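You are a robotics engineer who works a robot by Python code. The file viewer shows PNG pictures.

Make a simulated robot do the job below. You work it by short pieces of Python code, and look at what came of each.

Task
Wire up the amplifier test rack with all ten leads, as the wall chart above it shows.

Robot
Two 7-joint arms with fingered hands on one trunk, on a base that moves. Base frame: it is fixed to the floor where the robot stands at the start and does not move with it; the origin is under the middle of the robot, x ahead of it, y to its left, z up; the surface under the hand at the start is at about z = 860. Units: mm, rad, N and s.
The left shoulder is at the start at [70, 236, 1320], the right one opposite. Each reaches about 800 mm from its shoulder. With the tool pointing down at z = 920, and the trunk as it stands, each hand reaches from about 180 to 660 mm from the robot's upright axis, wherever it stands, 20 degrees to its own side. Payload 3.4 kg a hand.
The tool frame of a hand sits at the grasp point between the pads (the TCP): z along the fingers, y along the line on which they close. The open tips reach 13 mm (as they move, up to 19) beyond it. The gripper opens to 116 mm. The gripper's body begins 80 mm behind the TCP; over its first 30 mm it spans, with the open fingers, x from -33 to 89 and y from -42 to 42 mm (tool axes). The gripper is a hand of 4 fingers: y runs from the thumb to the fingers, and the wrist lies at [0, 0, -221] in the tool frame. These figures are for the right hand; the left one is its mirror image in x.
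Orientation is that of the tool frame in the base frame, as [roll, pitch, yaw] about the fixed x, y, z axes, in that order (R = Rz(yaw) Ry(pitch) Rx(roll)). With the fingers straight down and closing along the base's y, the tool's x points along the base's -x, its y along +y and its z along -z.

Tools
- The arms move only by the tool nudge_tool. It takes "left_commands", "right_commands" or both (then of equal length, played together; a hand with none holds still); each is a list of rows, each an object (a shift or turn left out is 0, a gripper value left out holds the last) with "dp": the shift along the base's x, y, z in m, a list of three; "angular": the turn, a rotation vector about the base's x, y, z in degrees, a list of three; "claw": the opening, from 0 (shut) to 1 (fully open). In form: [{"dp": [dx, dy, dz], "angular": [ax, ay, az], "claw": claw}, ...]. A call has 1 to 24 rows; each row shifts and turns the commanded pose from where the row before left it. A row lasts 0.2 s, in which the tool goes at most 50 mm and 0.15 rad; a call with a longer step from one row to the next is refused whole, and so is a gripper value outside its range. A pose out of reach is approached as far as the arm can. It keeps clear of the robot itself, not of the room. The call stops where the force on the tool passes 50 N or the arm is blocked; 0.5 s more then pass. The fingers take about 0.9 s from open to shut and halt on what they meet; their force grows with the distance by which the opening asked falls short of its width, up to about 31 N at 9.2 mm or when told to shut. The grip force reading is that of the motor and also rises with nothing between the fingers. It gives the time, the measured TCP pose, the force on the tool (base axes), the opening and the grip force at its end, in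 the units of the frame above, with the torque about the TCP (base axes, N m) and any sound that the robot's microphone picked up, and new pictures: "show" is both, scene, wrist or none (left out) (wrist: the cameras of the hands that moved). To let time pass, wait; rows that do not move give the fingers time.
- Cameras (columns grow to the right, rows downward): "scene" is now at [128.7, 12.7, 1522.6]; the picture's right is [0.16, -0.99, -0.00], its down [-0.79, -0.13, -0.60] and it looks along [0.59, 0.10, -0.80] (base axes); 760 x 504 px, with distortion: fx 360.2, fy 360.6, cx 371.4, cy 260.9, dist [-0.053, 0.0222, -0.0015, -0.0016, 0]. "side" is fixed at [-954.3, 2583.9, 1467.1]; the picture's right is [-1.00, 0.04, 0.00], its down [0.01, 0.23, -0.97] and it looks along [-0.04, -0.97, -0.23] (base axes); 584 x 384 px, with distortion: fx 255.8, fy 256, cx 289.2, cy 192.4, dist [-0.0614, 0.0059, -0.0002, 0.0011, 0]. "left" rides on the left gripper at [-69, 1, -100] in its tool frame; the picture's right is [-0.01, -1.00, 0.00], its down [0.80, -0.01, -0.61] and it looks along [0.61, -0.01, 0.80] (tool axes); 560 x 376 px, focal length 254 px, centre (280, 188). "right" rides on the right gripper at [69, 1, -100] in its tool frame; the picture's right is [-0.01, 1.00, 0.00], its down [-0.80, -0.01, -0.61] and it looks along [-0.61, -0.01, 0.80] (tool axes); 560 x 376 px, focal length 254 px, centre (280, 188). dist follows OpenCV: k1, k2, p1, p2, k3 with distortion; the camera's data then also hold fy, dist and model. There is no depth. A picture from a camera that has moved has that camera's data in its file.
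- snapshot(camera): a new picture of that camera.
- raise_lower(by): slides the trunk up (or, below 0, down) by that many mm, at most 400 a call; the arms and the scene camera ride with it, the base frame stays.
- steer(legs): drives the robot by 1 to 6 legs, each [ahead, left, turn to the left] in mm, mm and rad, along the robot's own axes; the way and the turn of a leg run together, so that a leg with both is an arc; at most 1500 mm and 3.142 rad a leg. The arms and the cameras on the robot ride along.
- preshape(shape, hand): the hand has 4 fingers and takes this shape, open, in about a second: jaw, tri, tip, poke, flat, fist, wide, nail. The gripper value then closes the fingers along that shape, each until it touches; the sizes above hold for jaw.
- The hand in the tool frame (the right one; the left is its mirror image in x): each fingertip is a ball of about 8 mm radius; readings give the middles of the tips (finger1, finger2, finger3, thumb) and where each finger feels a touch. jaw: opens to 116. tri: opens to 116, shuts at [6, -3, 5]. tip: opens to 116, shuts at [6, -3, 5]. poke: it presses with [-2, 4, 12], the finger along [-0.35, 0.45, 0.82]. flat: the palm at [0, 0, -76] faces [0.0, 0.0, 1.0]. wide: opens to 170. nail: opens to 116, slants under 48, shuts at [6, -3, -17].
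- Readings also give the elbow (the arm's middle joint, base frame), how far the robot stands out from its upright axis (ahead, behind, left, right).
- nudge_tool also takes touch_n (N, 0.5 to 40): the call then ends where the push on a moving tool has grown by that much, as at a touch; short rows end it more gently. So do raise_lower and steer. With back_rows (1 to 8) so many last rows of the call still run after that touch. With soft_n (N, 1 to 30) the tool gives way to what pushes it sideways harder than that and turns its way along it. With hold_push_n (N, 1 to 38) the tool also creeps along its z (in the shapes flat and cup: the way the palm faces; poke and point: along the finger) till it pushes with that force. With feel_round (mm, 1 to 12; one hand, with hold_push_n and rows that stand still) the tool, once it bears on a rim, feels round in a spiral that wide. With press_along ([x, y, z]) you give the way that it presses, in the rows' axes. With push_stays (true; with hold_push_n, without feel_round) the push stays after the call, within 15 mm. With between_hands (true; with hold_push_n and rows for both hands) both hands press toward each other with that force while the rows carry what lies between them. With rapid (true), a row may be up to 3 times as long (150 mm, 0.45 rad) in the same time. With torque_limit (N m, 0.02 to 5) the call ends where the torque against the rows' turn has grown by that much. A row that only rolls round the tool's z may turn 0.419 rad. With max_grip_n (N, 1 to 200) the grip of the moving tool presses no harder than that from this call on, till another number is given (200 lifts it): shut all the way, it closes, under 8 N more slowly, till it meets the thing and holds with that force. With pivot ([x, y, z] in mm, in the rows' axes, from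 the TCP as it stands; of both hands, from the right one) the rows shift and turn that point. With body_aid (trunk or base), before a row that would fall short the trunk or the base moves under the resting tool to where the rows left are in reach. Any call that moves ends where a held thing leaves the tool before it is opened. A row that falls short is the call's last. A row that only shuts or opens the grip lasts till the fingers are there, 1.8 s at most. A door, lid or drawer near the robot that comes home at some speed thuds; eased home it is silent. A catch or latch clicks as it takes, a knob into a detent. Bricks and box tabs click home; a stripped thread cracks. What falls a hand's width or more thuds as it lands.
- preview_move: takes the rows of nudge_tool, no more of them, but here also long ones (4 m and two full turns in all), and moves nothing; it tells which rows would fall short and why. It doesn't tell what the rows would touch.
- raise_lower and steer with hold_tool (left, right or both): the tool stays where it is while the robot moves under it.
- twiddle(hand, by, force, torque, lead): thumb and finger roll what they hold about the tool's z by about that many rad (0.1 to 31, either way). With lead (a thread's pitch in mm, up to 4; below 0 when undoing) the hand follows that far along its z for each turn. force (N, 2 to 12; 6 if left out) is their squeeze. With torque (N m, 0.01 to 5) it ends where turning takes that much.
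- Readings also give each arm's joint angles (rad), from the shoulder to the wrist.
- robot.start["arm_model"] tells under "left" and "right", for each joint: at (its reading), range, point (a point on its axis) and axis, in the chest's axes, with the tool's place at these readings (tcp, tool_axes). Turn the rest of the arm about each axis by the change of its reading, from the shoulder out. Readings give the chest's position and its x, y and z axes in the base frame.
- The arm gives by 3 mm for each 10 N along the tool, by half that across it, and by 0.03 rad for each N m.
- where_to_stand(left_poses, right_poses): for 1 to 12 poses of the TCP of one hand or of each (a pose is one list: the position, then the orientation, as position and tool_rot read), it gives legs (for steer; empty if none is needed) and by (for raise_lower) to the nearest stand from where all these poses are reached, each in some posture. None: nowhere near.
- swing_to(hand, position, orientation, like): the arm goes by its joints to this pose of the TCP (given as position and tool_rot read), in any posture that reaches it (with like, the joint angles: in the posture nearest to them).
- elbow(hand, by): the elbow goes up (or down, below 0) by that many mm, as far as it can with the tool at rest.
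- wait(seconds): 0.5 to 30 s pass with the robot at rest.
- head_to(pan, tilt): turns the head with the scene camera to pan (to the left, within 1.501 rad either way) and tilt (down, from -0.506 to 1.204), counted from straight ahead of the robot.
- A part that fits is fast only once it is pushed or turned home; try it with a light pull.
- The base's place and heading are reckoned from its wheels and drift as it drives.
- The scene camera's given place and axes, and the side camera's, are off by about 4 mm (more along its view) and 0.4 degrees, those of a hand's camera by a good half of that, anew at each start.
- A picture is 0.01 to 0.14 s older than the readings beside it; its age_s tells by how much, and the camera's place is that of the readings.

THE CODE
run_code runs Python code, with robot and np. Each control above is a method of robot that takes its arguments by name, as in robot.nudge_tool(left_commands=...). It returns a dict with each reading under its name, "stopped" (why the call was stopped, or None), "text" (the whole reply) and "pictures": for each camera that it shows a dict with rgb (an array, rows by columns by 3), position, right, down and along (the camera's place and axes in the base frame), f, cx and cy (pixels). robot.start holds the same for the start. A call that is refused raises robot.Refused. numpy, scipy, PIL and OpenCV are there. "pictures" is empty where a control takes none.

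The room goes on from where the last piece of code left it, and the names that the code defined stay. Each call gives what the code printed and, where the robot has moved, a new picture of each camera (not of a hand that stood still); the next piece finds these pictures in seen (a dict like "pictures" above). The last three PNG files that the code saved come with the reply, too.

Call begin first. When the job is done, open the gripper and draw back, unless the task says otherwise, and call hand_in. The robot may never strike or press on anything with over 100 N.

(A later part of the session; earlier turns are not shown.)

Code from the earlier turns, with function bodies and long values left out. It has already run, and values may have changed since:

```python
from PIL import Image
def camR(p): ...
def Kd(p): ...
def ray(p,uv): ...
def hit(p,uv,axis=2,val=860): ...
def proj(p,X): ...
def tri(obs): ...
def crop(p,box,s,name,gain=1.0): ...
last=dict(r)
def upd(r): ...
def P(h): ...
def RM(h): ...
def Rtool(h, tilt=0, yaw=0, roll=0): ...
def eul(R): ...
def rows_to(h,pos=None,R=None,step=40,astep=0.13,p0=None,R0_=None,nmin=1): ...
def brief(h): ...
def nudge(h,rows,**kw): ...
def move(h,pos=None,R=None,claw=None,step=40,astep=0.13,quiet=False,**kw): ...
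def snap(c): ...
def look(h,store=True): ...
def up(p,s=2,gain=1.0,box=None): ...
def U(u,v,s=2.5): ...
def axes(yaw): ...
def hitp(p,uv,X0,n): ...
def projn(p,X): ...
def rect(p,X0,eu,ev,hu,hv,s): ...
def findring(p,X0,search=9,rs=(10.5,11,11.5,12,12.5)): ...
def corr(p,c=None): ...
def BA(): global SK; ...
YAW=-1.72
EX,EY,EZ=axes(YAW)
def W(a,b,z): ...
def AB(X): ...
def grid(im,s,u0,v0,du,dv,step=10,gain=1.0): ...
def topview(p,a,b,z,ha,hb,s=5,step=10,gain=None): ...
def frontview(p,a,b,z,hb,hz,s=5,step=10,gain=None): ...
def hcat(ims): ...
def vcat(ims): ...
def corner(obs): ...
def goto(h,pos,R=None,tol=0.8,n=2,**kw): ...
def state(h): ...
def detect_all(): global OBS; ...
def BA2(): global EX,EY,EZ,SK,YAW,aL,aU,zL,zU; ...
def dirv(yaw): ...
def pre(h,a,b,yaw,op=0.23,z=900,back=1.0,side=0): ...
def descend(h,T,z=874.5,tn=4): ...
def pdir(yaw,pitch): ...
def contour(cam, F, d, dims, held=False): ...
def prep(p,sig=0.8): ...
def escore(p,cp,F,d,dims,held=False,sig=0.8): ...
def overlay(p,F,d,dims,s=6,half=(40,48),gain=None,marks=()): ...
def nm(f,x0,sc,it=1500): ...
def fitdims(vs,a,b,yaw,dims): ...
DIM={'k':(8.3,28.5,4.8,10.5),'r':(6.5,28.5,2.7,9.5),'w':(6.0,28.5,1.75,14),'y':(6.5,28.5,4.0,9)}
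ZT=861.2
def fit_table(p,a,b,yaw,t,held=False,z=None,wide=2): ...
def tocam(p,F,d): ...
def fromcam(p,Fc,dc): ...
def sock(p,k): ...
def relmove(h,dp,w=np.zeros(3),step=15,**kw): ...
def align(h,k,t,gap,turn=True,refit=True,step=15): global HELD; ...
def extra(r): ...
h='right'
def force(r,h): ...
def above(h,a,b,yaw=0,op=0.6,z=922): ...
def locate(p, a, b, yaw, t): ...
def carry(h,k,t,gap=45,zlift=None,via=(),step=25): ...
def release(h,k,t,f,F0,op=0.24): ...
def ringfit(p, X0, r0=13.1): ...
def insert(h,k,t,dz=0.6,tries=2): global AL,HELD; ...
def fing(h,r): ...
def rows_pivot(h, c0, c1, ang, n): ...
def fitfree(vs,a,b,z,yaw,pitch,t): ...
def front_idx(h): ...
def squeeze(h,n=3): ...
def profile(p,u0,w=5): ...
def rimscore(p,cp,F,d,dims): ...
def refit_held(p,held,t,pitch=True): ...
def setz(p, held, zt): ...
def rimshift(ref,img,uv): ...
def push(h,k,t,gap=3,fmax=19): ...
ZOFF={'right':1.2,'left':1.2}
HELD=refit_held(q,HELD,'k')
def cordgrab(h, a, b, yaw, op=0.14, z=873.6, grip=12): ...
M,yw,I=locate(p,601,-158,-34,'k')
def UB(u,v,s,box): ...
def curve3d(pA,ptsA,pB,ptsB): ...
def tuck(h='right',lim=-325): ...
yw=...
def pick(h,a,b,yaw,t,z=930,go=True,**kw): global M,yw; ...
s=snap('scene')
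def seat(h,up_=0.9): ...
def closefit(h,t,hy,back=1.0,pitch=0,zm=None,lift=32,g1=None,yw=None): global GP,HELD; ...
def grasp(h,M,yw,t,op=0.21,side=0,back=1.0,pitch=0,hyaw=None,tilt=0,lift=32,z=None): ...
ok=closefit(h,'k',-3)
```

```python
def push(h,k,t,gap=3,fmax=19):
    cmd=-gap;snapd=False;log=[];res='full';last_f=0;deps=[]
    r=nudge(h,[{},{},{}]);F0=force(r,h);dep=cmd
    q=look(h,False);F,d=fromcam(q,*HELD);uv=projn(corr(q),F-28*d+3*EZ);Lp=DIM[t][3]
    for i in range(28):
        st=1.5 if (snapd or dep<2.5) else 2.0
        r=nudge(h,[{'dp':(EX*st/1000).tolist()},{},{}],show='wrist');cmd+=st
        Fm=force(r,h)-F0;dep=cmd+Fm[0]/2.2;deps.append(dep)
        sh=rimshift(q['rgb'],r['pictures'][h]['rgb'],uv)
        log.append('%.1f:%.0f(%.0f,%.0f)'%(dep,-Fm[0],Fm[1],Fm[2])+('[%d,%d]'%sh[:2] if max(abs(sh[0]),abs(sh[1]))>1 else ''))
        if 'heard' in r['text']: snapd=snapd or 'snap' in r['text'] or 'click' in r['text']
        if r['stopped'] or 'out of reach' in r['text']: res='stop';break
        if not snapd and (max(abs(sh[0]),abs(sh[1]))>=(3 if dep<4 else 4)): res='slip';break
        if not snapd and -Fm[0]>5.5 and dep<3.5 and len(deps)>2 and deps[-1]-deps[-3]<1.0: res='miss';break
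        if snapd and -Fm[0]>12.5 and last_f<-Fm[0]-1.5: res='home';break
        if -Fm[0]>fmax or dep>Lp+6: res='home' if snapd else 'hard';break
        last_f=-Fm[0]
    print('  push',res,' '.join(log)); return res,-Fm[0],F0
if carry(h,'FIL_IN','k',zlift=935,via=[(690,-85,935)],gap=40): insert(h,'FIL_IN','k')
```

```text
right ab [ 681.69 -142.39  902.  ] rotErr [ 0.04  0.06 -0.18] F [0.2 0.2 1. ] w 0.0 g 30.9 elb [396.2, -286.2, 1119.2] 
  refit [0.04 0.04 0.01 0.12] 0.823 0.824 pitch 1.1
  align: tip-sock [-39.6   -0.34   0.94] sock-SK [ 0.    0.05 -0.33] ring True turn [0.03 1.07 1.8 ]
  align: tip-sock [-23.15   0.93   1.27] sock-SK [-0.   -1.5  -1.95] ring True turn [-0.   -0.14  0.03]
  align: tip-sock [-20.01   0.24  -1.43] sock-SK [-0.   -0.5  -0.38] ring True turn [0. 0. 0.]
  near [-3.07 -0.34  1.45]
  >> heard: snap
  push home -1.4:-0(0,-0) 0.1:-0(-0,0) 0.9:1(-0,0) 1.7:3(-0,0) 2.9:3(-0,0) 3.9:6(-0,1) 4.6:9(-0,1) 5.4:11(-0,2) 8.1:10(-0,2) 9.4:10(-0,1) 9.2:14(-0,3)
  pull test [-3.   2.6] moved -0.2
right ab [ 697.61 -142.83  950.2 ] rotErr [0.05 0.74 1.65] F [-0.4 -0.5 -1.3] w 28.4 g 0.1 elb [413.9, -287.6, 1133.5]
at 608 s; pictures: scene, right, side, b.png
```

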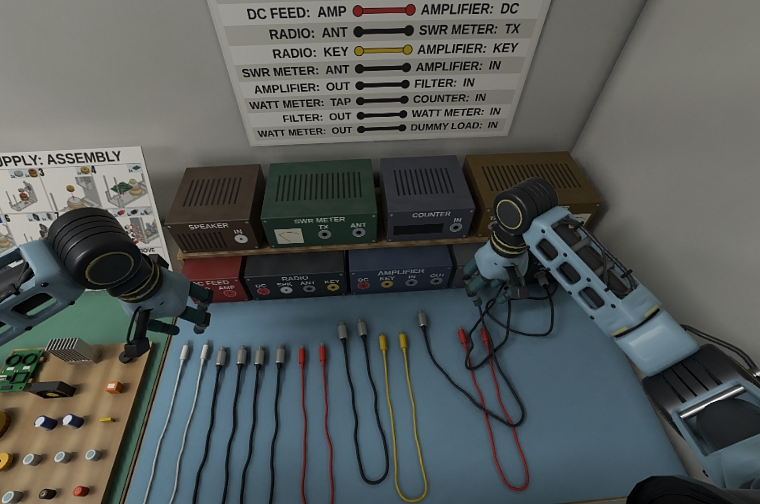

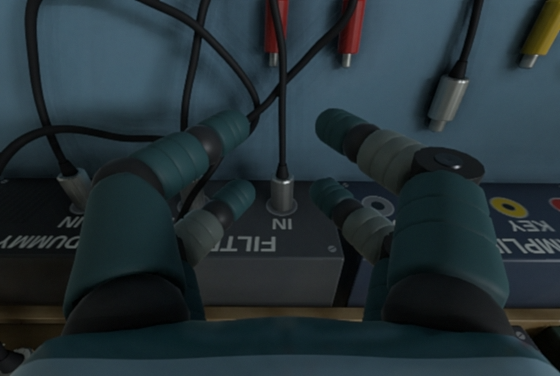

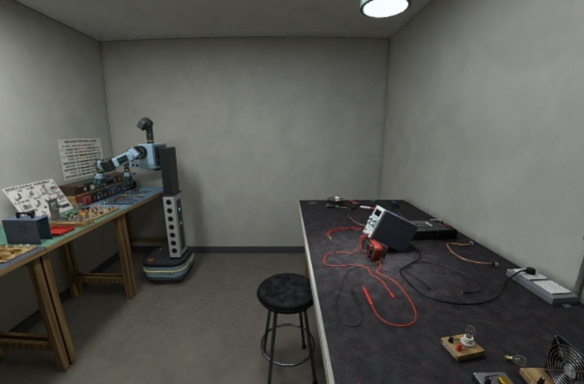

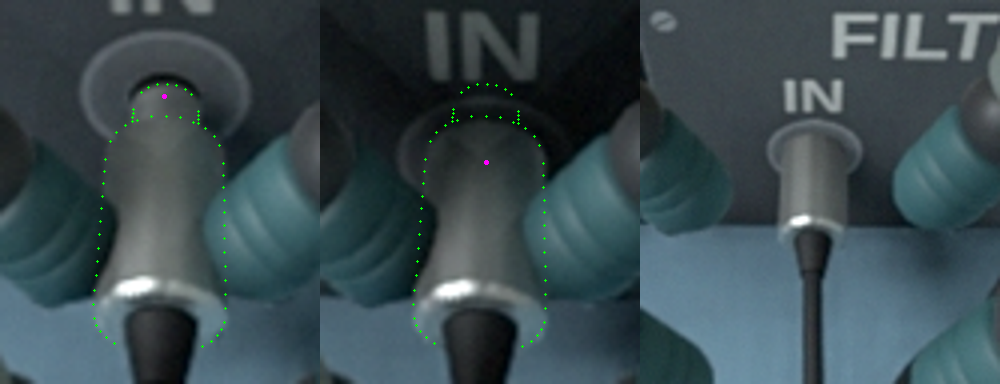

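```python
def locate(p,a,b,yaw,t,span=24):
    best=None;cp=corr(p);dims=DIM[t];z=ZT+dims[0];c=[]
    for y0 in np.arange(yaw-span,yaw+span+1,6):
        for da in np.arange(-8,9,2):
            for db in np.arange(-8,9,2):
                d=pdir(y0,0);c.append((escore(p,cp,W(a+da,b+db,z)+14.2*d,d,dims,False,1.5),a+da,b+db,y0))
    c.sort(reverse=True)
    for s0,a0,b0,y0 in c[:5]:
        x=np.array([a0,b0,y0],float)
        for sig in(1.5,0.8):
            s=nm(lambda x:-escore(p,cp,W(x[0],x[1],z)+14.2*pdir(x[2],0),pdir(x[2],0),dims,False,sig),x,[1,1,2],150);x=s.x
        if best is None or s.fun<best.fun: best=s
    x=best.x;M=np.array([x[0],x[1],z]);d=pdir(x[2],0);print('plug mid',M,'yaw',round(x[2],1),'score',round(-best.fun,2))
    return M,x[2],overlay(p,W(*M)+14.2*d,d,dims,3,half=(50,70))
def pick(h,a,b,yaw,t,z=930,go=True,**kw):
    global M,yw
    if P(h)[2]<z-8: relmove(h,(z-P(h)[2])*EZ)
    p=above(h,a,b,yaw,z=z)
    if h=='right': tuck(lim=-345)
    M,yw,I=locate(p,a,b,yaw,t)
    hcat([I,topview(p,a-15,b,868,70,70,3)]).save('c.png')
    if go and np.hypot(M[0]-a,M[1]-b)<9 and abs(yw-yaw)<15: return grasp(h,M,yw,t,**kw)
    print('NOT GRASPED'); return False
def merge(names=('c.png','a.png','b.png'),out='m.png'):
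    import os
    ims=[Image.open(n).copy() for n in names if os.path.exists(n)]
    for n in names:
        if os.path.exists(n): os.remove(n)
    if ims: vcat(ims).save(out)
merge(out='old.jpg')
p=look(h,False);M,yw,I=locate(p,691,-24,0,'k')
if pick(h,M[0],M[1],yw,'k',z=940) and carry(h,'AMP_OUT','k',zlift=915,gap=40): insert(h,'AMP_OUT','k')
merge()
```

```text
plug mid [688.91 -26.34 869.5 ] yaw 1.0 score 0.88
right ab [668.48 -26.93 939.9 ] rotErr [ 0.2  -0.35  1.08] F [-0.3  0.2  0.5] w 68.8 g 0.2 elb [429.0, -235.9, 1104.5] 
plug mid [688.03 -23.75 869.5 ] yaw 0.3 score 0.75
right ab [667.96 -22.75 878.  ] rotErr [ 0.02 -0.34  0.28] F [ 0.7 -0.1 -0.1] w 24.0 g 0.0 elb [416.8, -221.6, 1095.6] 
  >> stopped in row 6 (right hand): the force on the tool changed by as much as was asked; the commanded pose now lies on the row's line, as far along as the tool got
  seat z 874.7 f 1.4 -> 874.7 -0.1
  mid in tool [-22.46   0.     5.77] yaw in hand -0.9 score 0.71 grip 31.0
  front gap 25.1 mid -0.2 z 3.8 | rear gap 14.1 | contacts [-17.9    6.72   4.03 -18.95  -9.4    3.8 ] 4
  z by touch 5.1 grip 30.9
  refit [-0.14  0.51 -0.8   2.83] 0.72 0.847 pitch 2.9
right ab [681.92 -65.25 904.2 ] rotErr [ 0.03 -0.06 -0.12] F [-0.3  0.1  0. ] w 0.2 g 31.2 elb [418.2, -251.1, 1106.0] 
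  refit [-0.02  0.01 -0.04 -0.05] 0.875 0.875 pitch 2.8
  align: tip-sock [-38.77  -1.18   2.91] sock-SK [ 0.   -0.93  1.2 ] ring True turn [0.08 2.77 1.97]
  align: tip-sock [-24.37   0.67   0.99] sock-SK [ 0.   -0.08  0.56] ring True turn [-0.   -0.14 -0.41]
  align: tip-sock [-20.93  -0.61  -0.4 ] sock-SK [ 0.    0.41 -0.53] ring True turn [0. 0. 0.]
  near [-1.1   0.81  0.59]
  >> heard: snap
  push home -1.3:-0(-0,-0) -0.1:0(1,-0) 0.9:1(1,-0) 1.9:3(1,-1) 2.5:4(1,-1) 4.1:5(0,-1) 4.7:8(1,-0) 5.4:11(-0,-0) 8.0:10(1,0) 9.7:9(0,0) 10.3:12(-1,-1) 10.8:14(-1,-1)
  pull test [-5.3  0.3  4.3] moved -0.2
right ab [696.87 -63.31 952.7 ] rotErr [0.13 2.63 1.78] F [-0.3 -0.5 -0.5] w 29.1 g 0.1 elb [443.8, -239.1, 1120.8]
at 651 s; pictures: scene, right, side, m.png
```

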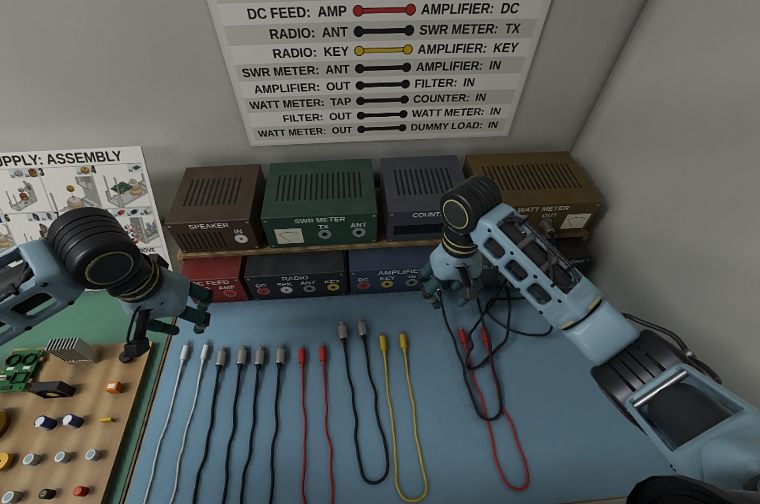

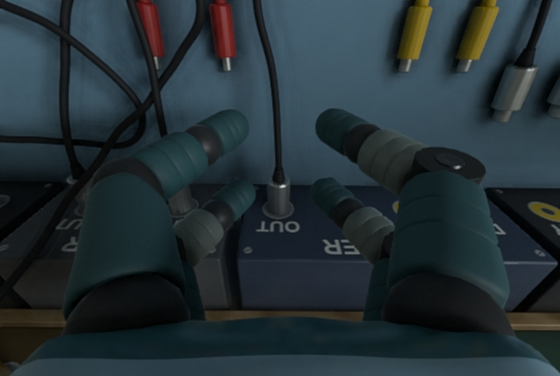

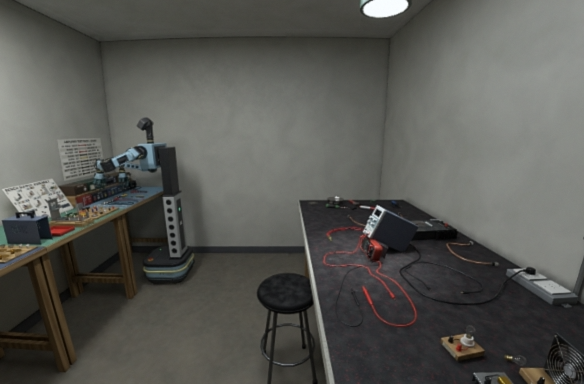

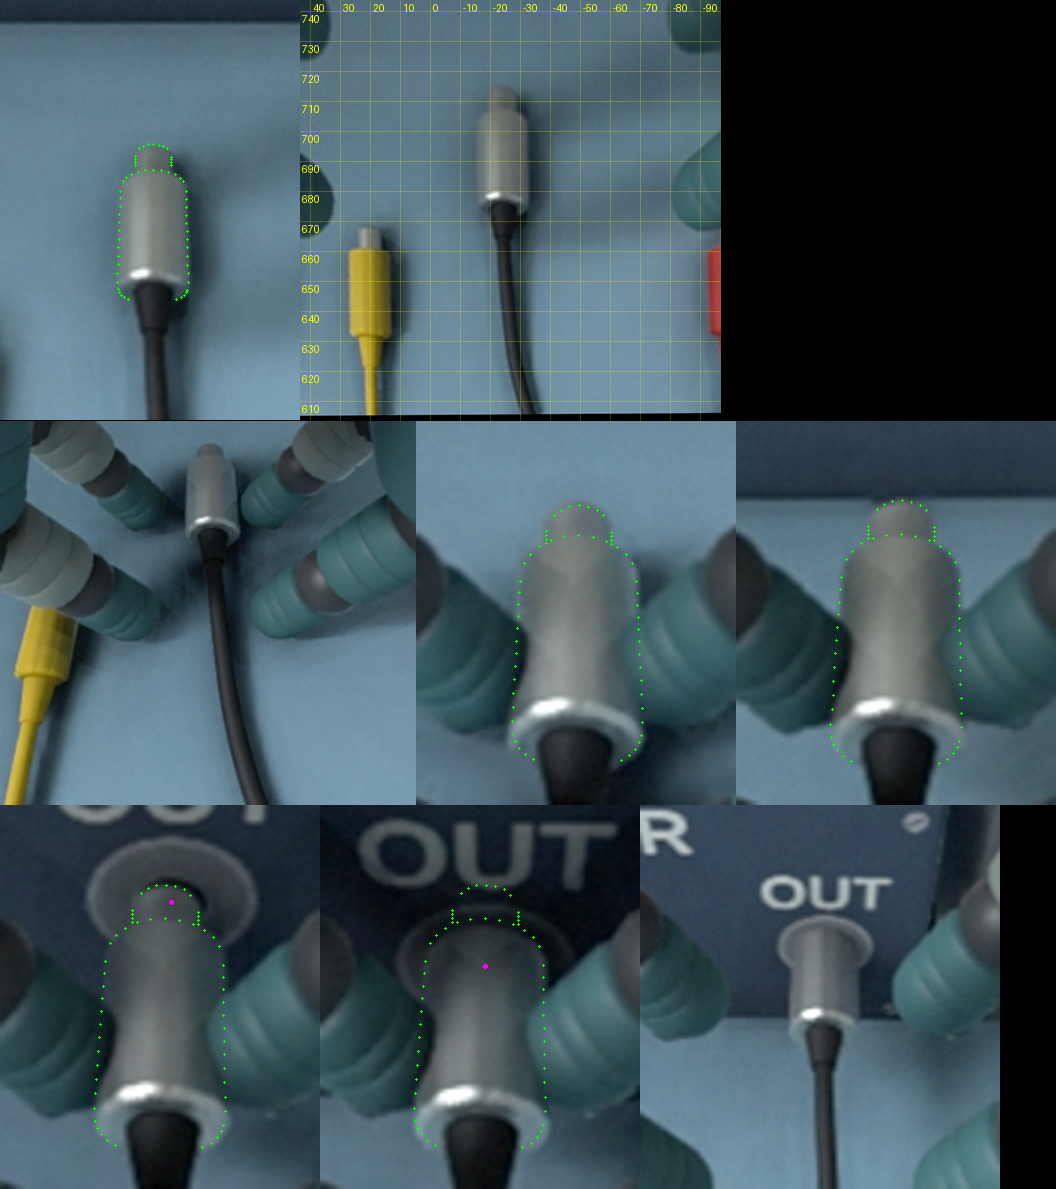

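```python
def merge(names=('c.png','a.png','b.png'),out='m.png',s=0.75):
    import os
    ims=[Image.open(n).copy() for n in names if os.path.exists(n)]
    for n in names:
        if os.path.exists(n): os.remove(n)
    if ims:
        I=vcat(ims); I.resize((int(I.width*s),int(I.height*s)),Image.LANCZOS).save(out)
ok=pick(h,678,98,0,'k',z=935)
if ok and carry(h,'WATT_TAP','k',zlift=1080,via=[(690,-60,1080)]): tuck(); insert(h,'WATT_TAP','k')
merge()
```

```text
right ab [656.17  98.86 935.4 ] rotErr [-0.32  0.12 -0.12] F [-0.6 -0.5  0.7] w 68.9 g 0.1 elb [456.1, -147.8, 1106.5] 
plug mid [676.94  99.25 869.5 ] yaw 6.3 score 0.8
right ab [657.54  96.7  875.8 ] rotErr [0.14 0.29 6.02] F [-0.2  0.1  0.6] w 24.3 g 0.0 elb [447.5, -145.3, 1096.9] 
  >> stopped in row 6 (right hand): the force on the tool changed by as much as was asked; the commanded pose now lies on the row's line, as far along as the tool got
  seat z 874.3 f 0.0 -> 874.5 -0.2
  mid in tool [-20.6    0.87   5.  ] yaw in hand -2.5 score 0.71 grip 31.6
  front gap 25.0 mid 0.3 z 3.6 | rear gap 15.9 | contacts [-17.75   7.88   4.2  -19.25  -8.     3.83] 4
  z by touch 5.2 grip 31.3
  refit [-0.1   0.74 -1.69  0.51] 0.698 0.726 pitch 0.5
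right ab [ 738.69 -179.13 1002.6 ] rotErr [-0.09 -0.11 -0.01] F [ 1.2 -0.1  0.2] w 0.0 g 30.8 elb [454.7, -329.0, 1235.8] 
  refit [ 0.24 -0.02  0.12  0.74] 0.731 0.738 pitch 1.3
  align: tip-sock [-44.26   2.32   1.04] sock-SK [-0.   -1.19  0.26] ring True turn [0.04 1.26 4.12]
  align: tip-sock [-25.4   -0.55  -0.58] sock-SK [-0.   -0.73 -0.1 ] ring True turn [ 0.01  0.35 -0.12]
  align: tip-sock [-20.22   0.2    0.43] sock-SK [-0.   -0.62 -0.62] ring True turn [0. 0. 0.]
  near [-2.48  0.72 -1.45]
  >> heard: snap
  push home -1.4:-0(0,-0) -0.5:1(-1,-0) 0.5:2(-1,2) 1.4:4(-1,1) 2.2:5(-0,0) 3.5:5(0,1) 4.6:8(-0,0) 5.1:11(1,1) 7.3:10(-0,1) 9.1:10(-1,0) 9.9:11(1,0) 9.6:15(-1,1)
  pull test [-6.4 -2.6  0.7  3.6] moved -0.5
right ab [ 758.55 -184.05 1051.6 ] rotErr [-0.16  1.72  3.9 ] F [ 0.7 -1.  -0.7] w 28.0 g 0.0 elb [471.2, -302.8, 1211.8]
at 703 s; pictures: scene, right, side, m.png
```

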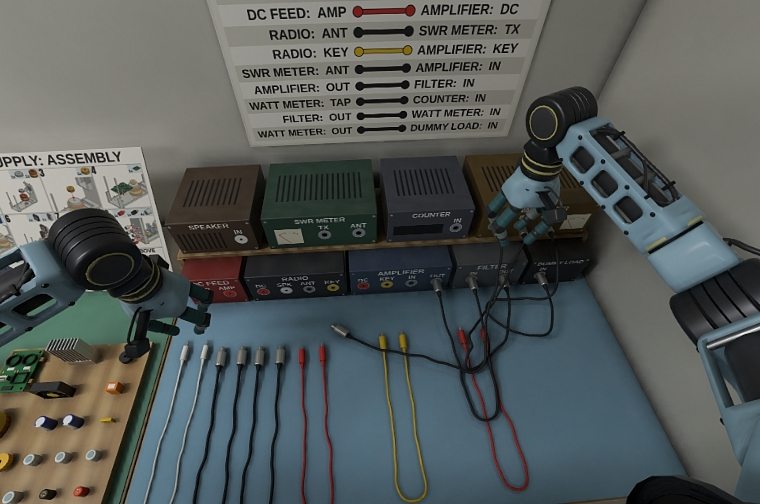

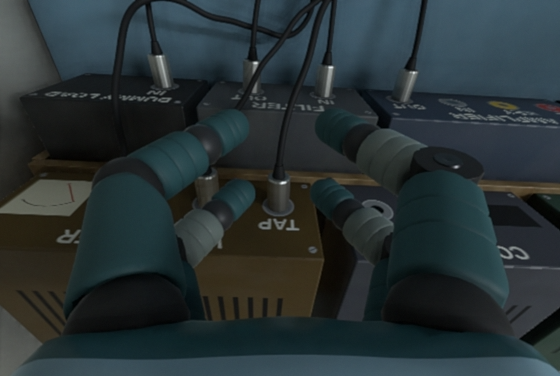

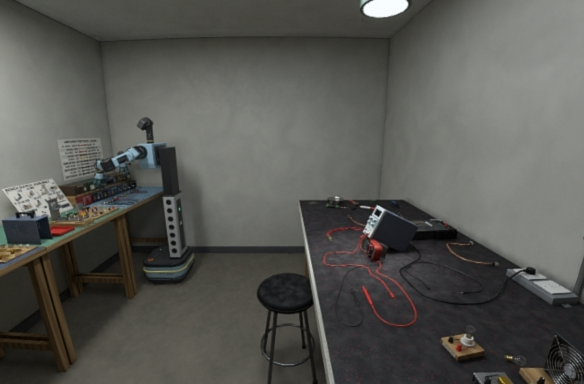

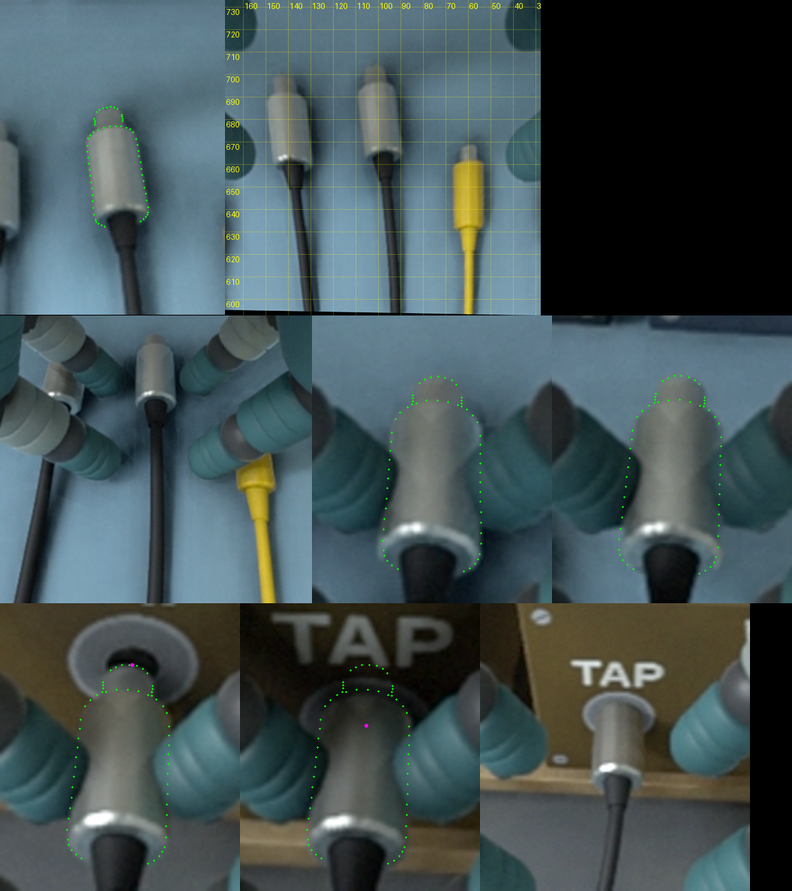

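```python
def fromscene(tip,rear,z=869):
    s=snap('scene');A=AB(hit(s,tip,2,z));B=AB(hit(s,rear,2,z));d=A-B
    m=B+d/np.linalg.norm(d)*14-np.array([5,0,0]);y=np.degrees(np.arctan2(d[1],d[0]));print('scene guess',m,round(y));return m[0],m[1],y
a,b,y=fromscene((331,326),(347,335))
move(h,W(680,-60,1060),Rtool(h,0,YAW),quiet=True);move(h,W(a-20,b-20,1000),Rtool(h,0,YAW+y),quiet=True)
ok=pick(h,a,b,y,'k',z=935)
if ok and carry(h,'CNT_IN','k',zlift=1050,via=[(690,0,1050)]): tuck(); insert(h,'CNT_IN','k')
merge()
```

```text
scene guess [674.09 142.91 869.  ] 55
right ab [661.93 124.24 934.9 ] rotErr [ 0.08 -0.09 54.6 ] F [-1.2 -0.5  0.7] w 70.1 g 0.0 elb [516.1, -167.5, 1178.4] 
plug mid [675.4  139.98 869.5 ] yaw 52.7 score 0.74
right ab [662.39 125.55 878.1 ] rotErr [ 0.21 -0.1  52.77] F [-0.3  0.   0.5] w 24.9 g 0.0 elb [504.1, -153.1, 1158.0] 
  >> stopped in row 8 (right hand): the force on the tool changed by as much as was asked; the commanded pose now lies on the row's line, as far along as the tool got
  seat z 873.6 f 0.4 -> 873.8 0.2
  mid in tool [-23.49   0.86   5.05] yaw in hand -0.2 score 0.8 grip 30.8
  front gap 25.1 mid -0.5 z 3.9 | rear gap 17.6 | contacts [-19.07   7.8    3.72 -18.8   -7.8    3.98] 4
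  z by touch 5.0 grip 31.0
  refit [ 0.24 -0.28  1.14  1.03] 0.701 0.724 pitch 1.0
right ab [ 737.63  -99.03 1003.8 ] rotErr [ 0.15  0.11 -0.12] F [-0.2 -0.1  0.2] w 2.6 g 31.0 elb [476.5, -288.2, 1204.1] 
  refit [ 0.32  0.55 -1.57 -0.74] 0.719 0.831 pitch -0.0
  align: tip-sock [-41.85   2.39   0.55] sock-SK [-0.   -0.78 -1.22] ring True turn [-0.   -0.02  1.1 ]
  align: tip-sock [-24.34   0.6   -2.12] sock-SK [ 0.   -0.31  0.06] ring True turn [-0.   -0.12 -0.05]
  align: tip-sock [-21.26   0.19   1.04] sock-SK [ 0.    0.61 -0.31] ring True turn [0. 0. 0.]
  near [-2.9  -0.63 -0.08]
  >> heard: snap
  push home -1.6:0(-0,0) 0.2:-0(0,0) 1.1:1(1,0) 1.9:2(1,0) 2.7:4(0,1) 4.5:4(-0,1) 5.5:7(0,1) 6.1:10(0,1) 7.6:11(-0,1) 10.2:10(0,0) 10.7:12(1,0) 11.0:14(1,1)
  pull test [-4.6  0.7  2.1  5. ] moved 0.5
right ab [ 755.87 -103.29 1051.5 ] rotErr [0.1  0.28 0.97] F [ 0.4 -0.4 -0.5] w 28.8 g 0.1 elb [491.3, -283.3, 1226.3]
at 753 s; pictures: scene, right, side, m.png
```

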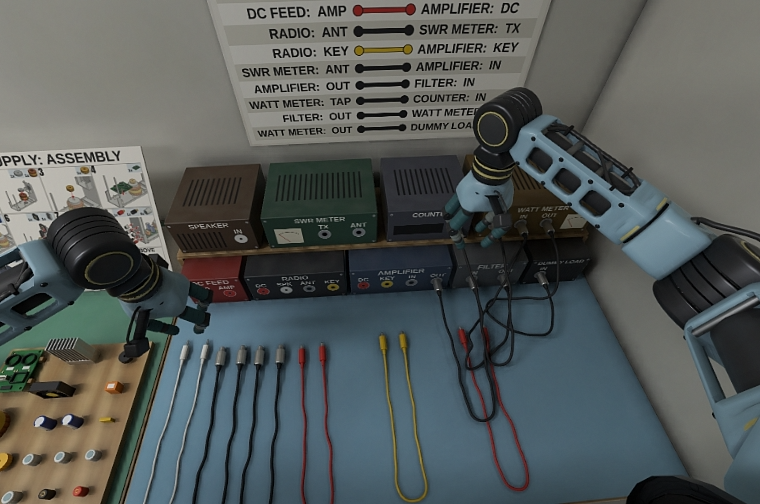

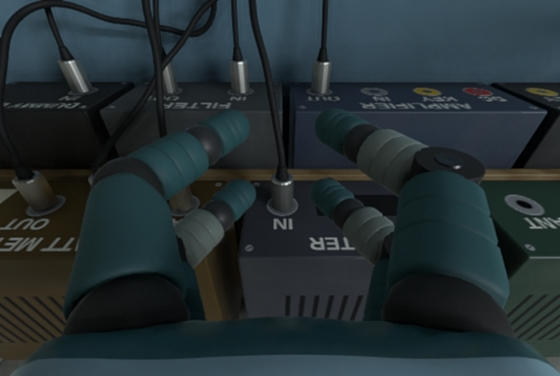

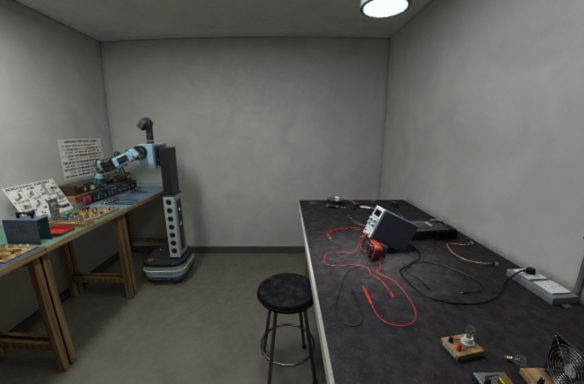

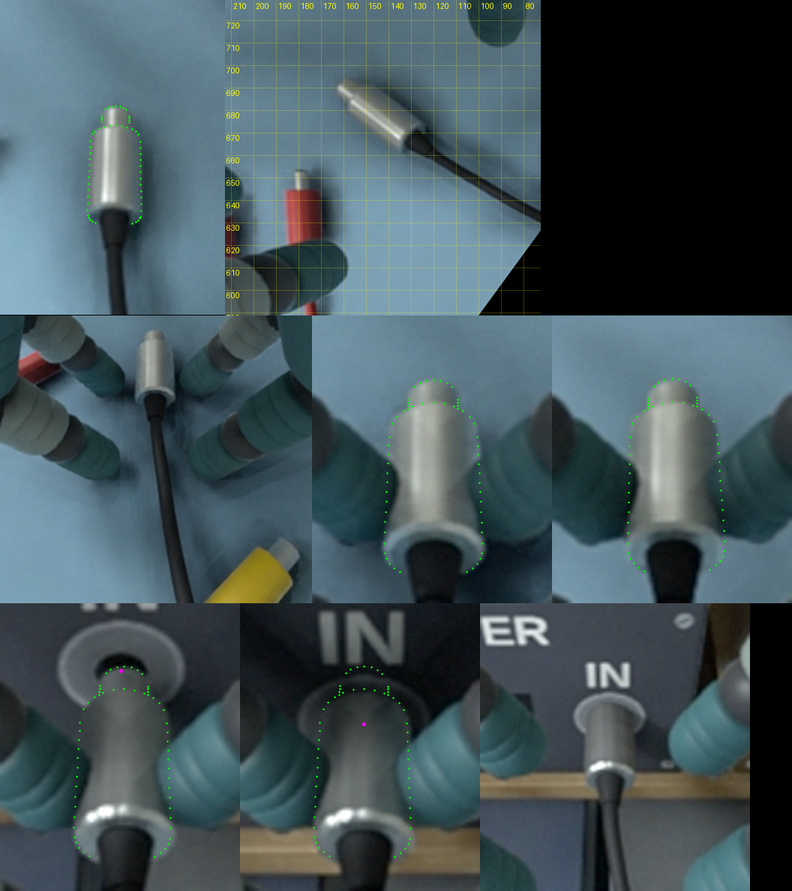

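```python
move(h,W(680,0,1050),Rtool(h,0,YAW),quiet=True)
pick(h,647,62,0,'y',z=915,go=False)
def fitdims1(p,M,yw,dims):
    cp=corr(p);F=W(*M)+14.2*pdir(yw,0);x=np.array([F@EX,F@EY,yw]+list(dims))
    for sig in(1.0,0.7): x=nm(lambda x:-escore(p,cp,W(x[0],x[1],ZT+x[3]),pdir(x[2],0),x[3:],False,sig),x,[1,1,2,.4,1,.4,1],700).x
    print('dims',x[3:]); return x
p=look(h,False); x=fitdims1(p,M,yw,DIM['y'])
overlay(p,W(x[0],x[1],ZT+x[3]),pdir(x[2],0),x[3:],4).save('b.png')
print(grasp(h,M,yw,'y',op=0.19)); merge()
```

```text
right ab [624.74  62.22 915.9 ] rotErr [-0.1  -0.17  0.16] F [-0.7 -1.1  0. ] w 69.1 g 0.1 elb [481.0, -223.9, 1148.7] 
plug mid [643.37  60.85 867.7 ] yaw 1.5 score 1.14
NOT GRASPED
dims [ 6.22 27.2   6.28  0.09]
right ab [621.41  59.82 877.5 ] rotErr [0.26 0.05 1.65] F [-0.6  0.4  0. ] w 22.0 g 0.0 elb [471.3, -221.9, 1141.4] 
  >> stopped in row 7 (right hand): the force on the tool changed by as much as was asked; the commanded pose now lies on the row's line, as far along as the tool got
  seat z 875.4 f 0.8 -> 874.8 0.2
  mid in tool [-21.29  -0.6   10.07] yaw in hand -1.5 score 0.89 grip 5.4
  front gap 14.3 mid -1.2 z 3.0 | rear gap 10.1 | contacts [-17.9    1.73   6.85 -18.9   -5.15   6.62] 4
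  z by touch 7.9 grip 4.9
  refit [ 0.35  0.14  1.03 -5.73] 0.871 0.951 pitch -5.7
False
at 774 s; pictures: scene, right, side, m.png
```

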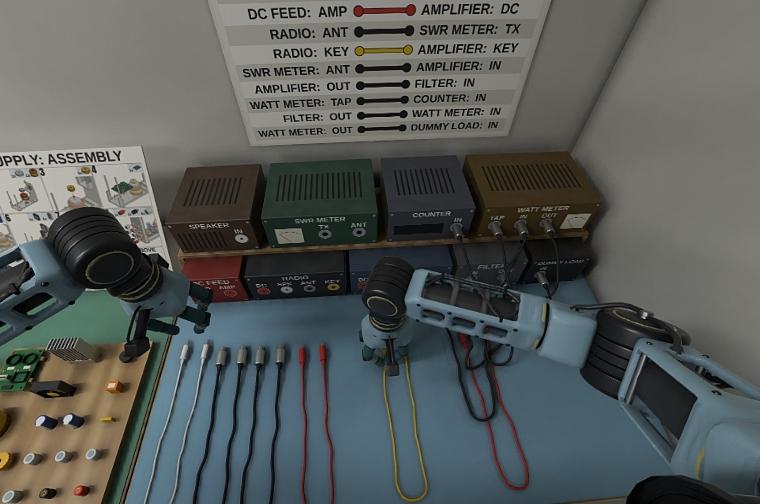

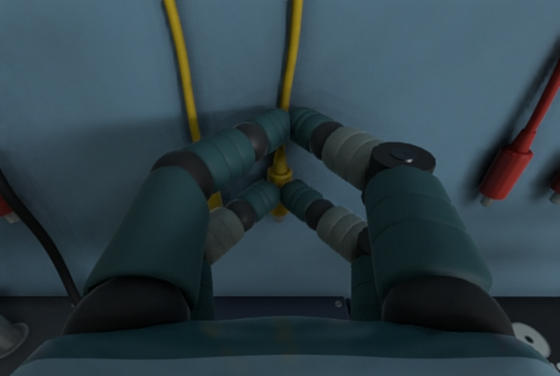

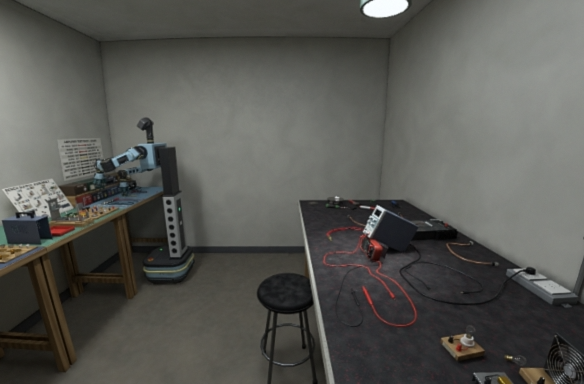

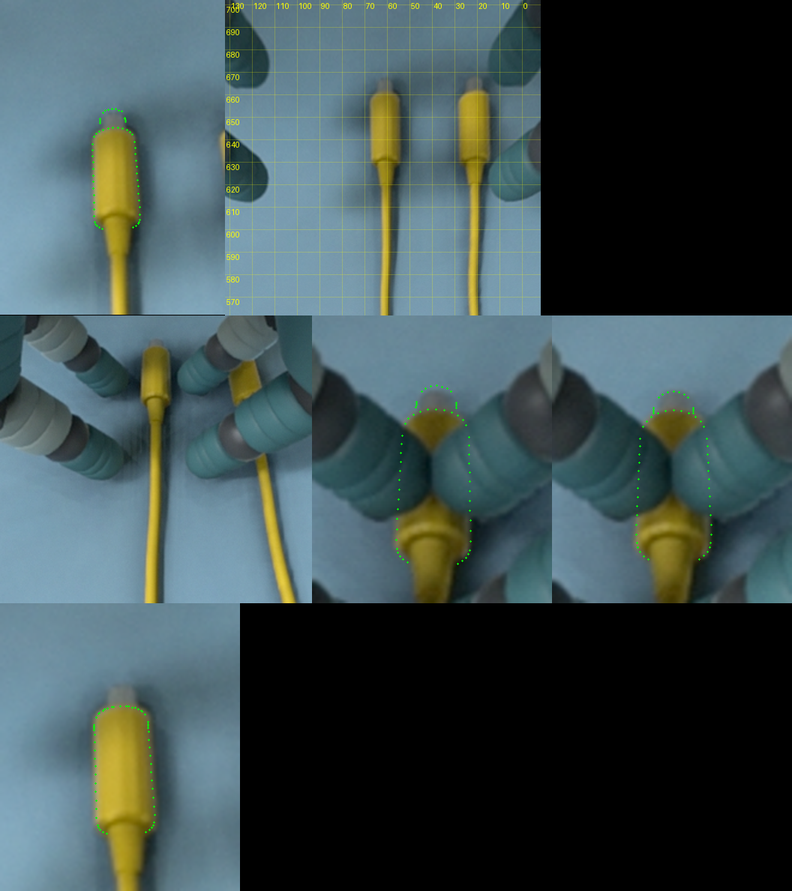

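```python
DIM['y']=(6.3,28.0,4.0,8.0)
nudge(h,[{'claw':0.17},{}]); relmove(h,5*EZ)
goto(h,W(623.5,60.5,880),Rtool(h,-3,YAW+1))
r=nudge(h,[{'dp':[0,0,-0.001]}]*10,touch_n=3); state(h); fing(h,r)
r=nudge(h,[{}]*6,hold_push_n=5); state(h); fing(h,r)
g1=look(h,False)
r=nudge(h,[{'claw':0},{},{}],hold_push_n=5,max_grip_n=200); state(h); fing(h,r)
g2=look(h,False)
hcat([up(x_,3,1.6,(210,130,350,290)) for x_ in(g1,g2)]).save('a.png')
```

```text
>> stopped in row 8 (right hand): the force on the tool changed by as much as was asked; the commanded pose now lies on the row's line, as far along as the tool got
right ab [623.32  59.37 875.9 ] rotErr [-0.09  3.1   1.03] F [0.4 0.1 2.6] w 20.2 g 0.0 elb [474.3, -214.5, 1138.3] stopped in row 8 (right hand): the force on the tool changed by as much as was asked; the commanded pose now lies on the row's line, as far along as the tool got
  touch [None, [-22.9, 20.0, 14.4], [-23.2, -19.6, 14.0], None] tips [[19.0, 17.1, 4.2], [-18.7, 17.9, 5.0], [-18.7, -18.7, 4.4], [18.4, -17.6, 3.6]] g 0.0 w 20.2
right ab [623.97  61.29 874.9 ] rotErr [0.09 2.81 1.14] F [0.4 0.4 4.8] w 19.6 g 0.0 elb [474.3, -214.5, 1138.3] 
  touch [None, [-23.7, 19.4, 14.5], None, None] tips [[19.0, 17.1, 4.2], [-18.6, 17.0, 5.0], [-18.7, -18.7, 4.4], [18.4, -17.6, 3.6]] g 0.0 w 19.6
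right ab [623.76  61.59 874.5 ] rotErr [0.03 2.98 1.02] F [0.3 0.5 3. ] w 0.0 g 30.6 elb [476.9, -214.9, 1139.2] 
  touch [None, [-18.6, 6.3, 5.7], [-19.3, -5.1, 3.9], None] tips [[18.8, 6.3, 5.8], [-18.7, 11.4, 4.3], [-19.0, -9.6, 4.0], [18.5, -3.5, 3.7]] g 30.6 w 0.0
at 787 s; pictures: scene, right, side, a.png
```

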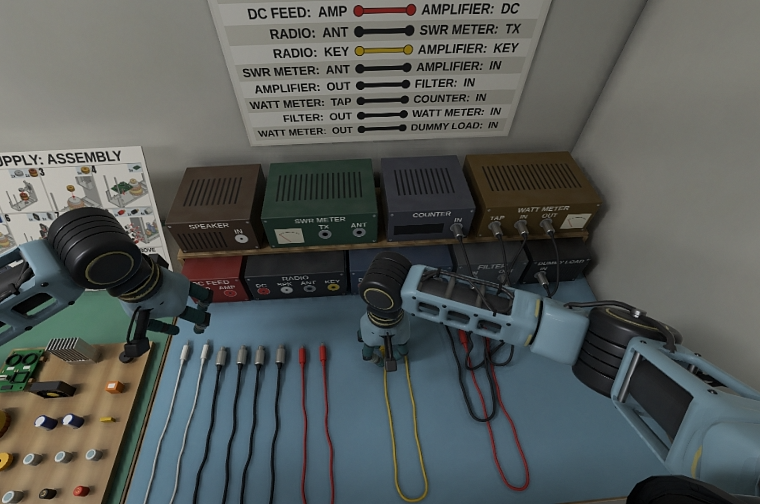

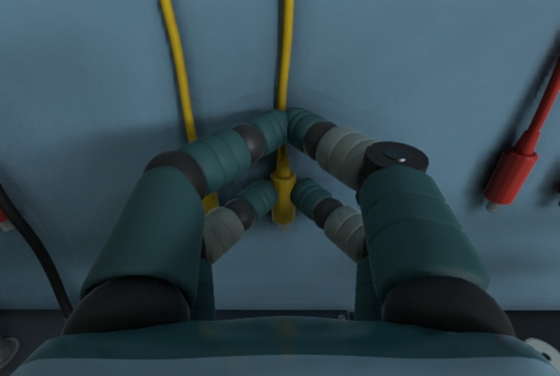

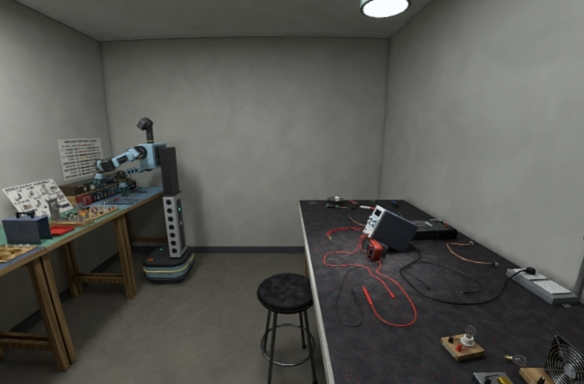

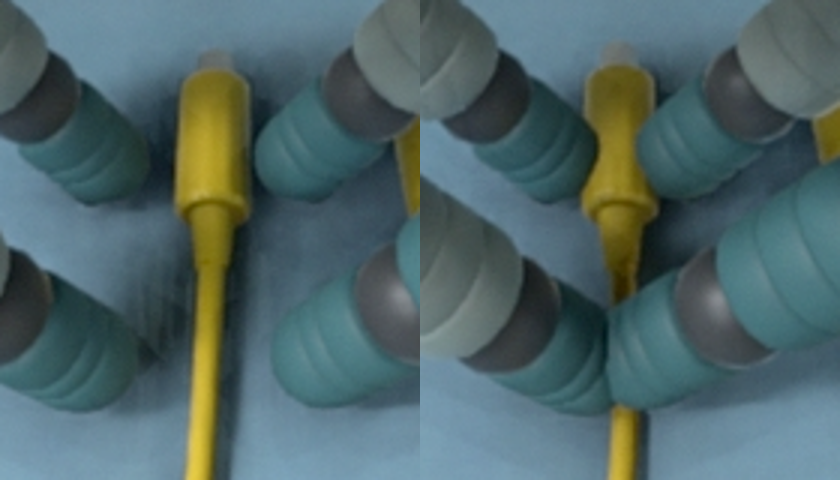

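```python
def closefit(h,t,hy,back=1.0,pitch=0,zm=None,lift=32,g1=None,yw=None,press=0,close=True):
    global HELD,GP
    d=dirv(hy);fx=np.array([-19. if h=='right' else 19.,0,4.5]);dims=DIM[t];zm=ZT+dims[0] if zm is None else zm
    if g1 is None: g1=look(h,False)
    if close: r=nudge(h,[{'claw':0},{},{}],max_grip_n=200,**({'hold_push_n':press} if press else {}))
    g2=look(h,False);cp=corr(g2);best=None
    M0=g2['tcp']+g2['Rt']@(fx+np.array([0,np.array(last[h+'_fingertips'])[1:3,1].mean(),0]))+back*d
    for da in(-3,0,3):
        for y0 in set((hy if yw is None else yw,hy)):
            x=np.array([M0@EX+da,M0@EY,y0])
            for sig in(1.5,0.8):
                s=nm(lambda x:-escore(g2,cp,W(x[0],x[1],zm)+14.2*pdir(x[2],pitch),pdir(x[2],pitch),dims,True,sig),x,[1,1,2],150);x=s.x
            if best is None or s.fun<best.fun: best=s
    x=best.x;dd=pdir(x[2],pitch);F=W(x[0],x[1],zm)+14.2*dd;mt=(F-14.2*dd-g2['tcp'])@g2['Rt']
    print('  mid in tool',mt,'yaw in hand',round(x[2]-hy,1),'score',round(-best.fun,2),'grip',last[h+'_grip_force'])
    HELD=tocam(g2,F,dd)
    if last[h+'_grip_force']>20: nudge(h,[{'dp':[0,0,lift/4000]}]*4)
    g3=look(h,False); GP=(g1,g2,g3); c,gap=squeeze(h,4)
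    if c is not None:
        zc=c[:,2].mean()+ZOFF[h]+(0 if t=='k' else 0.8); print('  z by touch',round(zc,1),'grip',last[h+'_grip_force']); HELD=setz(g3,HELD,(zc+2*mt[2])/3)
    uv=projn(corr(g2),F-28*dd+3*EZ); sh=rimshift(g2['rgb'],g3['rgb'],uv); print('  shift on lifting',sh[:2])
    HELD=refit_held(g3,HELD,t,pitch=(t=='k' or abs(sh[1])>1))
    hcat([up(g1,1.6,1.5,(150,130,410,370)),overlay(g2,F,dd,DIM[t],4),overlay(g3,*fromcam(g3,*HELD),DIM[t],4)]).save('a.png')
    return c is not None and gap<2*dims[0]+11.5 and last[h+'_grip_force']>20
def grasp(h,M,yw,t,op=None,side=0,back=None,pitch=0,hyaw=None,tilt=None,lift=32,z=None):
    thin=t!='k'
    op=op or(0.18 if thin else 0.21); tilt=(-3 if thin else 0) if tilt is None else tilt; back=(1.5 if thin else 1.0) if back is None else back
    hy=yw if hyaw is None else hyaw
    d=dirv(hy);R=Rtool(h,tilt,YAW+hy);fx=np.array([-19. if h=='right' else 19.,0,4.5])
    T=W(M[0],M[1],(z or 878)-4.5)-back*d+side*np.cross(EZ,d)-R@fx; zt=T[2]
    goto(h,np.array([T[0],T[1],zt+22]),R,claw=op)
    if h=='right': tuck(lim=-350)
    r=descend(h,T,zt)
    if r['stopped'] and P(h)[2]>zt+1.5:
        print('BLOCKED'); up(look(h,False),3,1.5,(130,100,430,376)).save('a.png'); return False
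    if thin:
        nudge(h,[{'dp':[0,0,-0.001]}]*10,touch_n=3); nudge(h,[{}]*6,hold_push_n=5); print('  pressed z',P(h)[2])
    elif z is None: seat(h)
    return closefit(h,t,hy,back,pitch,M[2],lift,yw=yw,press=5 if thin else 0)
_ex=extra
def extra(r):
    ks=list(robot.start.keys())+['left_mean force','right_mean force','left_touch','right_touch']
    out=[l for l in r['text'].split('\n') if not any(l.startswith(k+':') for k in ks if k!='stopped') and 'joints allow' not in l and 'changed by as much as was asked' not in l]
    if out: print('  >>',' | '.join(out))
print(closefit(h,'y',1,g1=g1,close=False))
```

```text
mid in tool [-24.04   2.07   5.86] yaw in hand -0.1 score 1.02 grip 31.1
  front gap 20.9 mid 0.9 z 4.4 | rear gap 10.4 | contacts [-18.9    4.62   6.95 -19.05  -4.72   6.9 ] 4
  z by touch 8.9 grip 4.8
  shift on lifting (np.int64(-1), np.int64(-3))
  refit [-2.14 -0.09  0.09 -1.74] 0.866 1.118 pitch -1.8
False
at 791 s; pictures: scene, right, side, a.png
```

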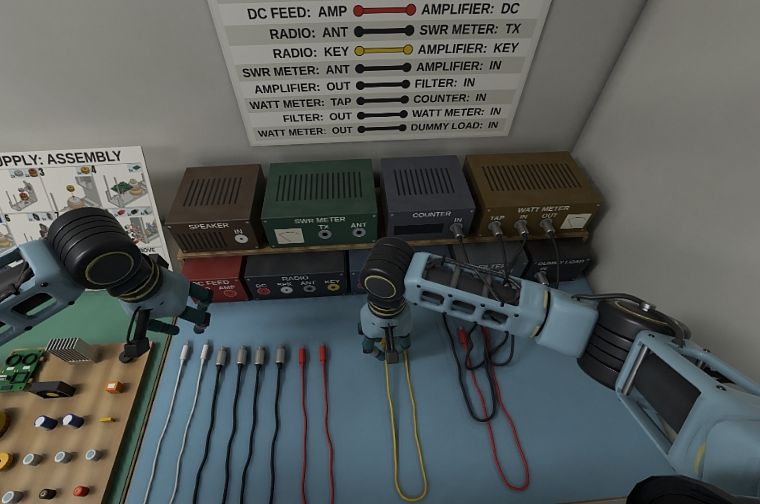

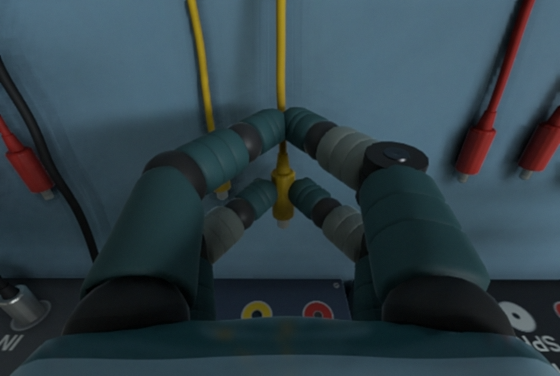

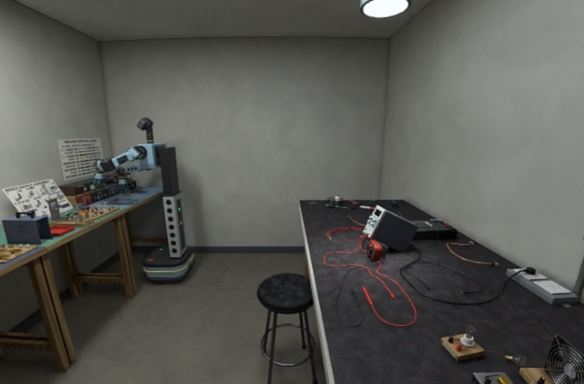

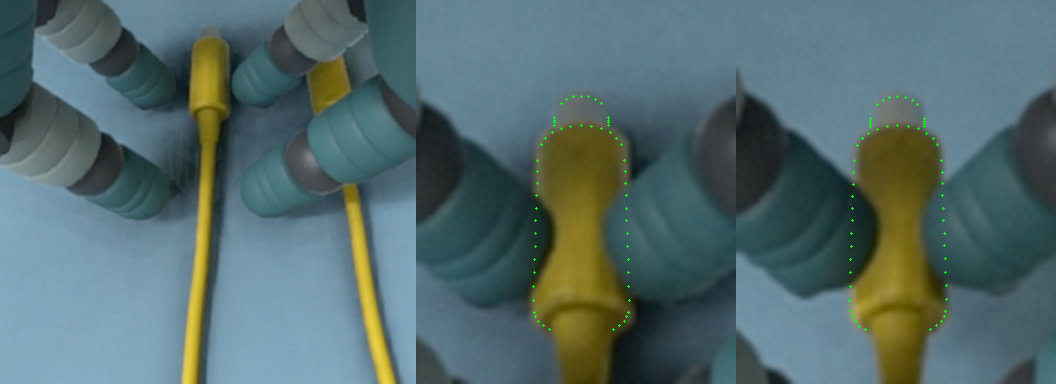

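```python
move(h,W(640,108,900),Rtool(h,-3,YAW+8),step=15,quiet=True); descend(h,P(h),876,2)
nudge(h,[{'claw':0.18},{}]); relmove(h,40*EZ)
r=upd(robot.preshape(shape='nail',hand=h)); extra(r)
nudge(h,[{'claw':0.2},{}]); fing(h,r)
goto(h,W(630,106,900),Rtool(h,0,YAW+8)); p=look(h,False)
M,yw,I=locate(p,662,111,8,'y'); I.save('a.png')
```

```text
right ab [639.81 107.58 878.3 ] rotErr [-0.14  3.15  7.74] F [-0.3 -0.1  1.1] w 0.0 g 5.5 elb [491.6, -167.9, 1143.7] 
  touch None tips [[19.3, 18.6, -17.7], [-18.7, 19.2, -17.8], [-19.5, -18.9, -18.3], [18.8, -19.1, -17.9]] g 0.0 w 22.6
plug mid [660.65 108.99 867.5 ] yaw 8.6 score 1.22
at 802 s; pictures: scene, right, side, a.png
```

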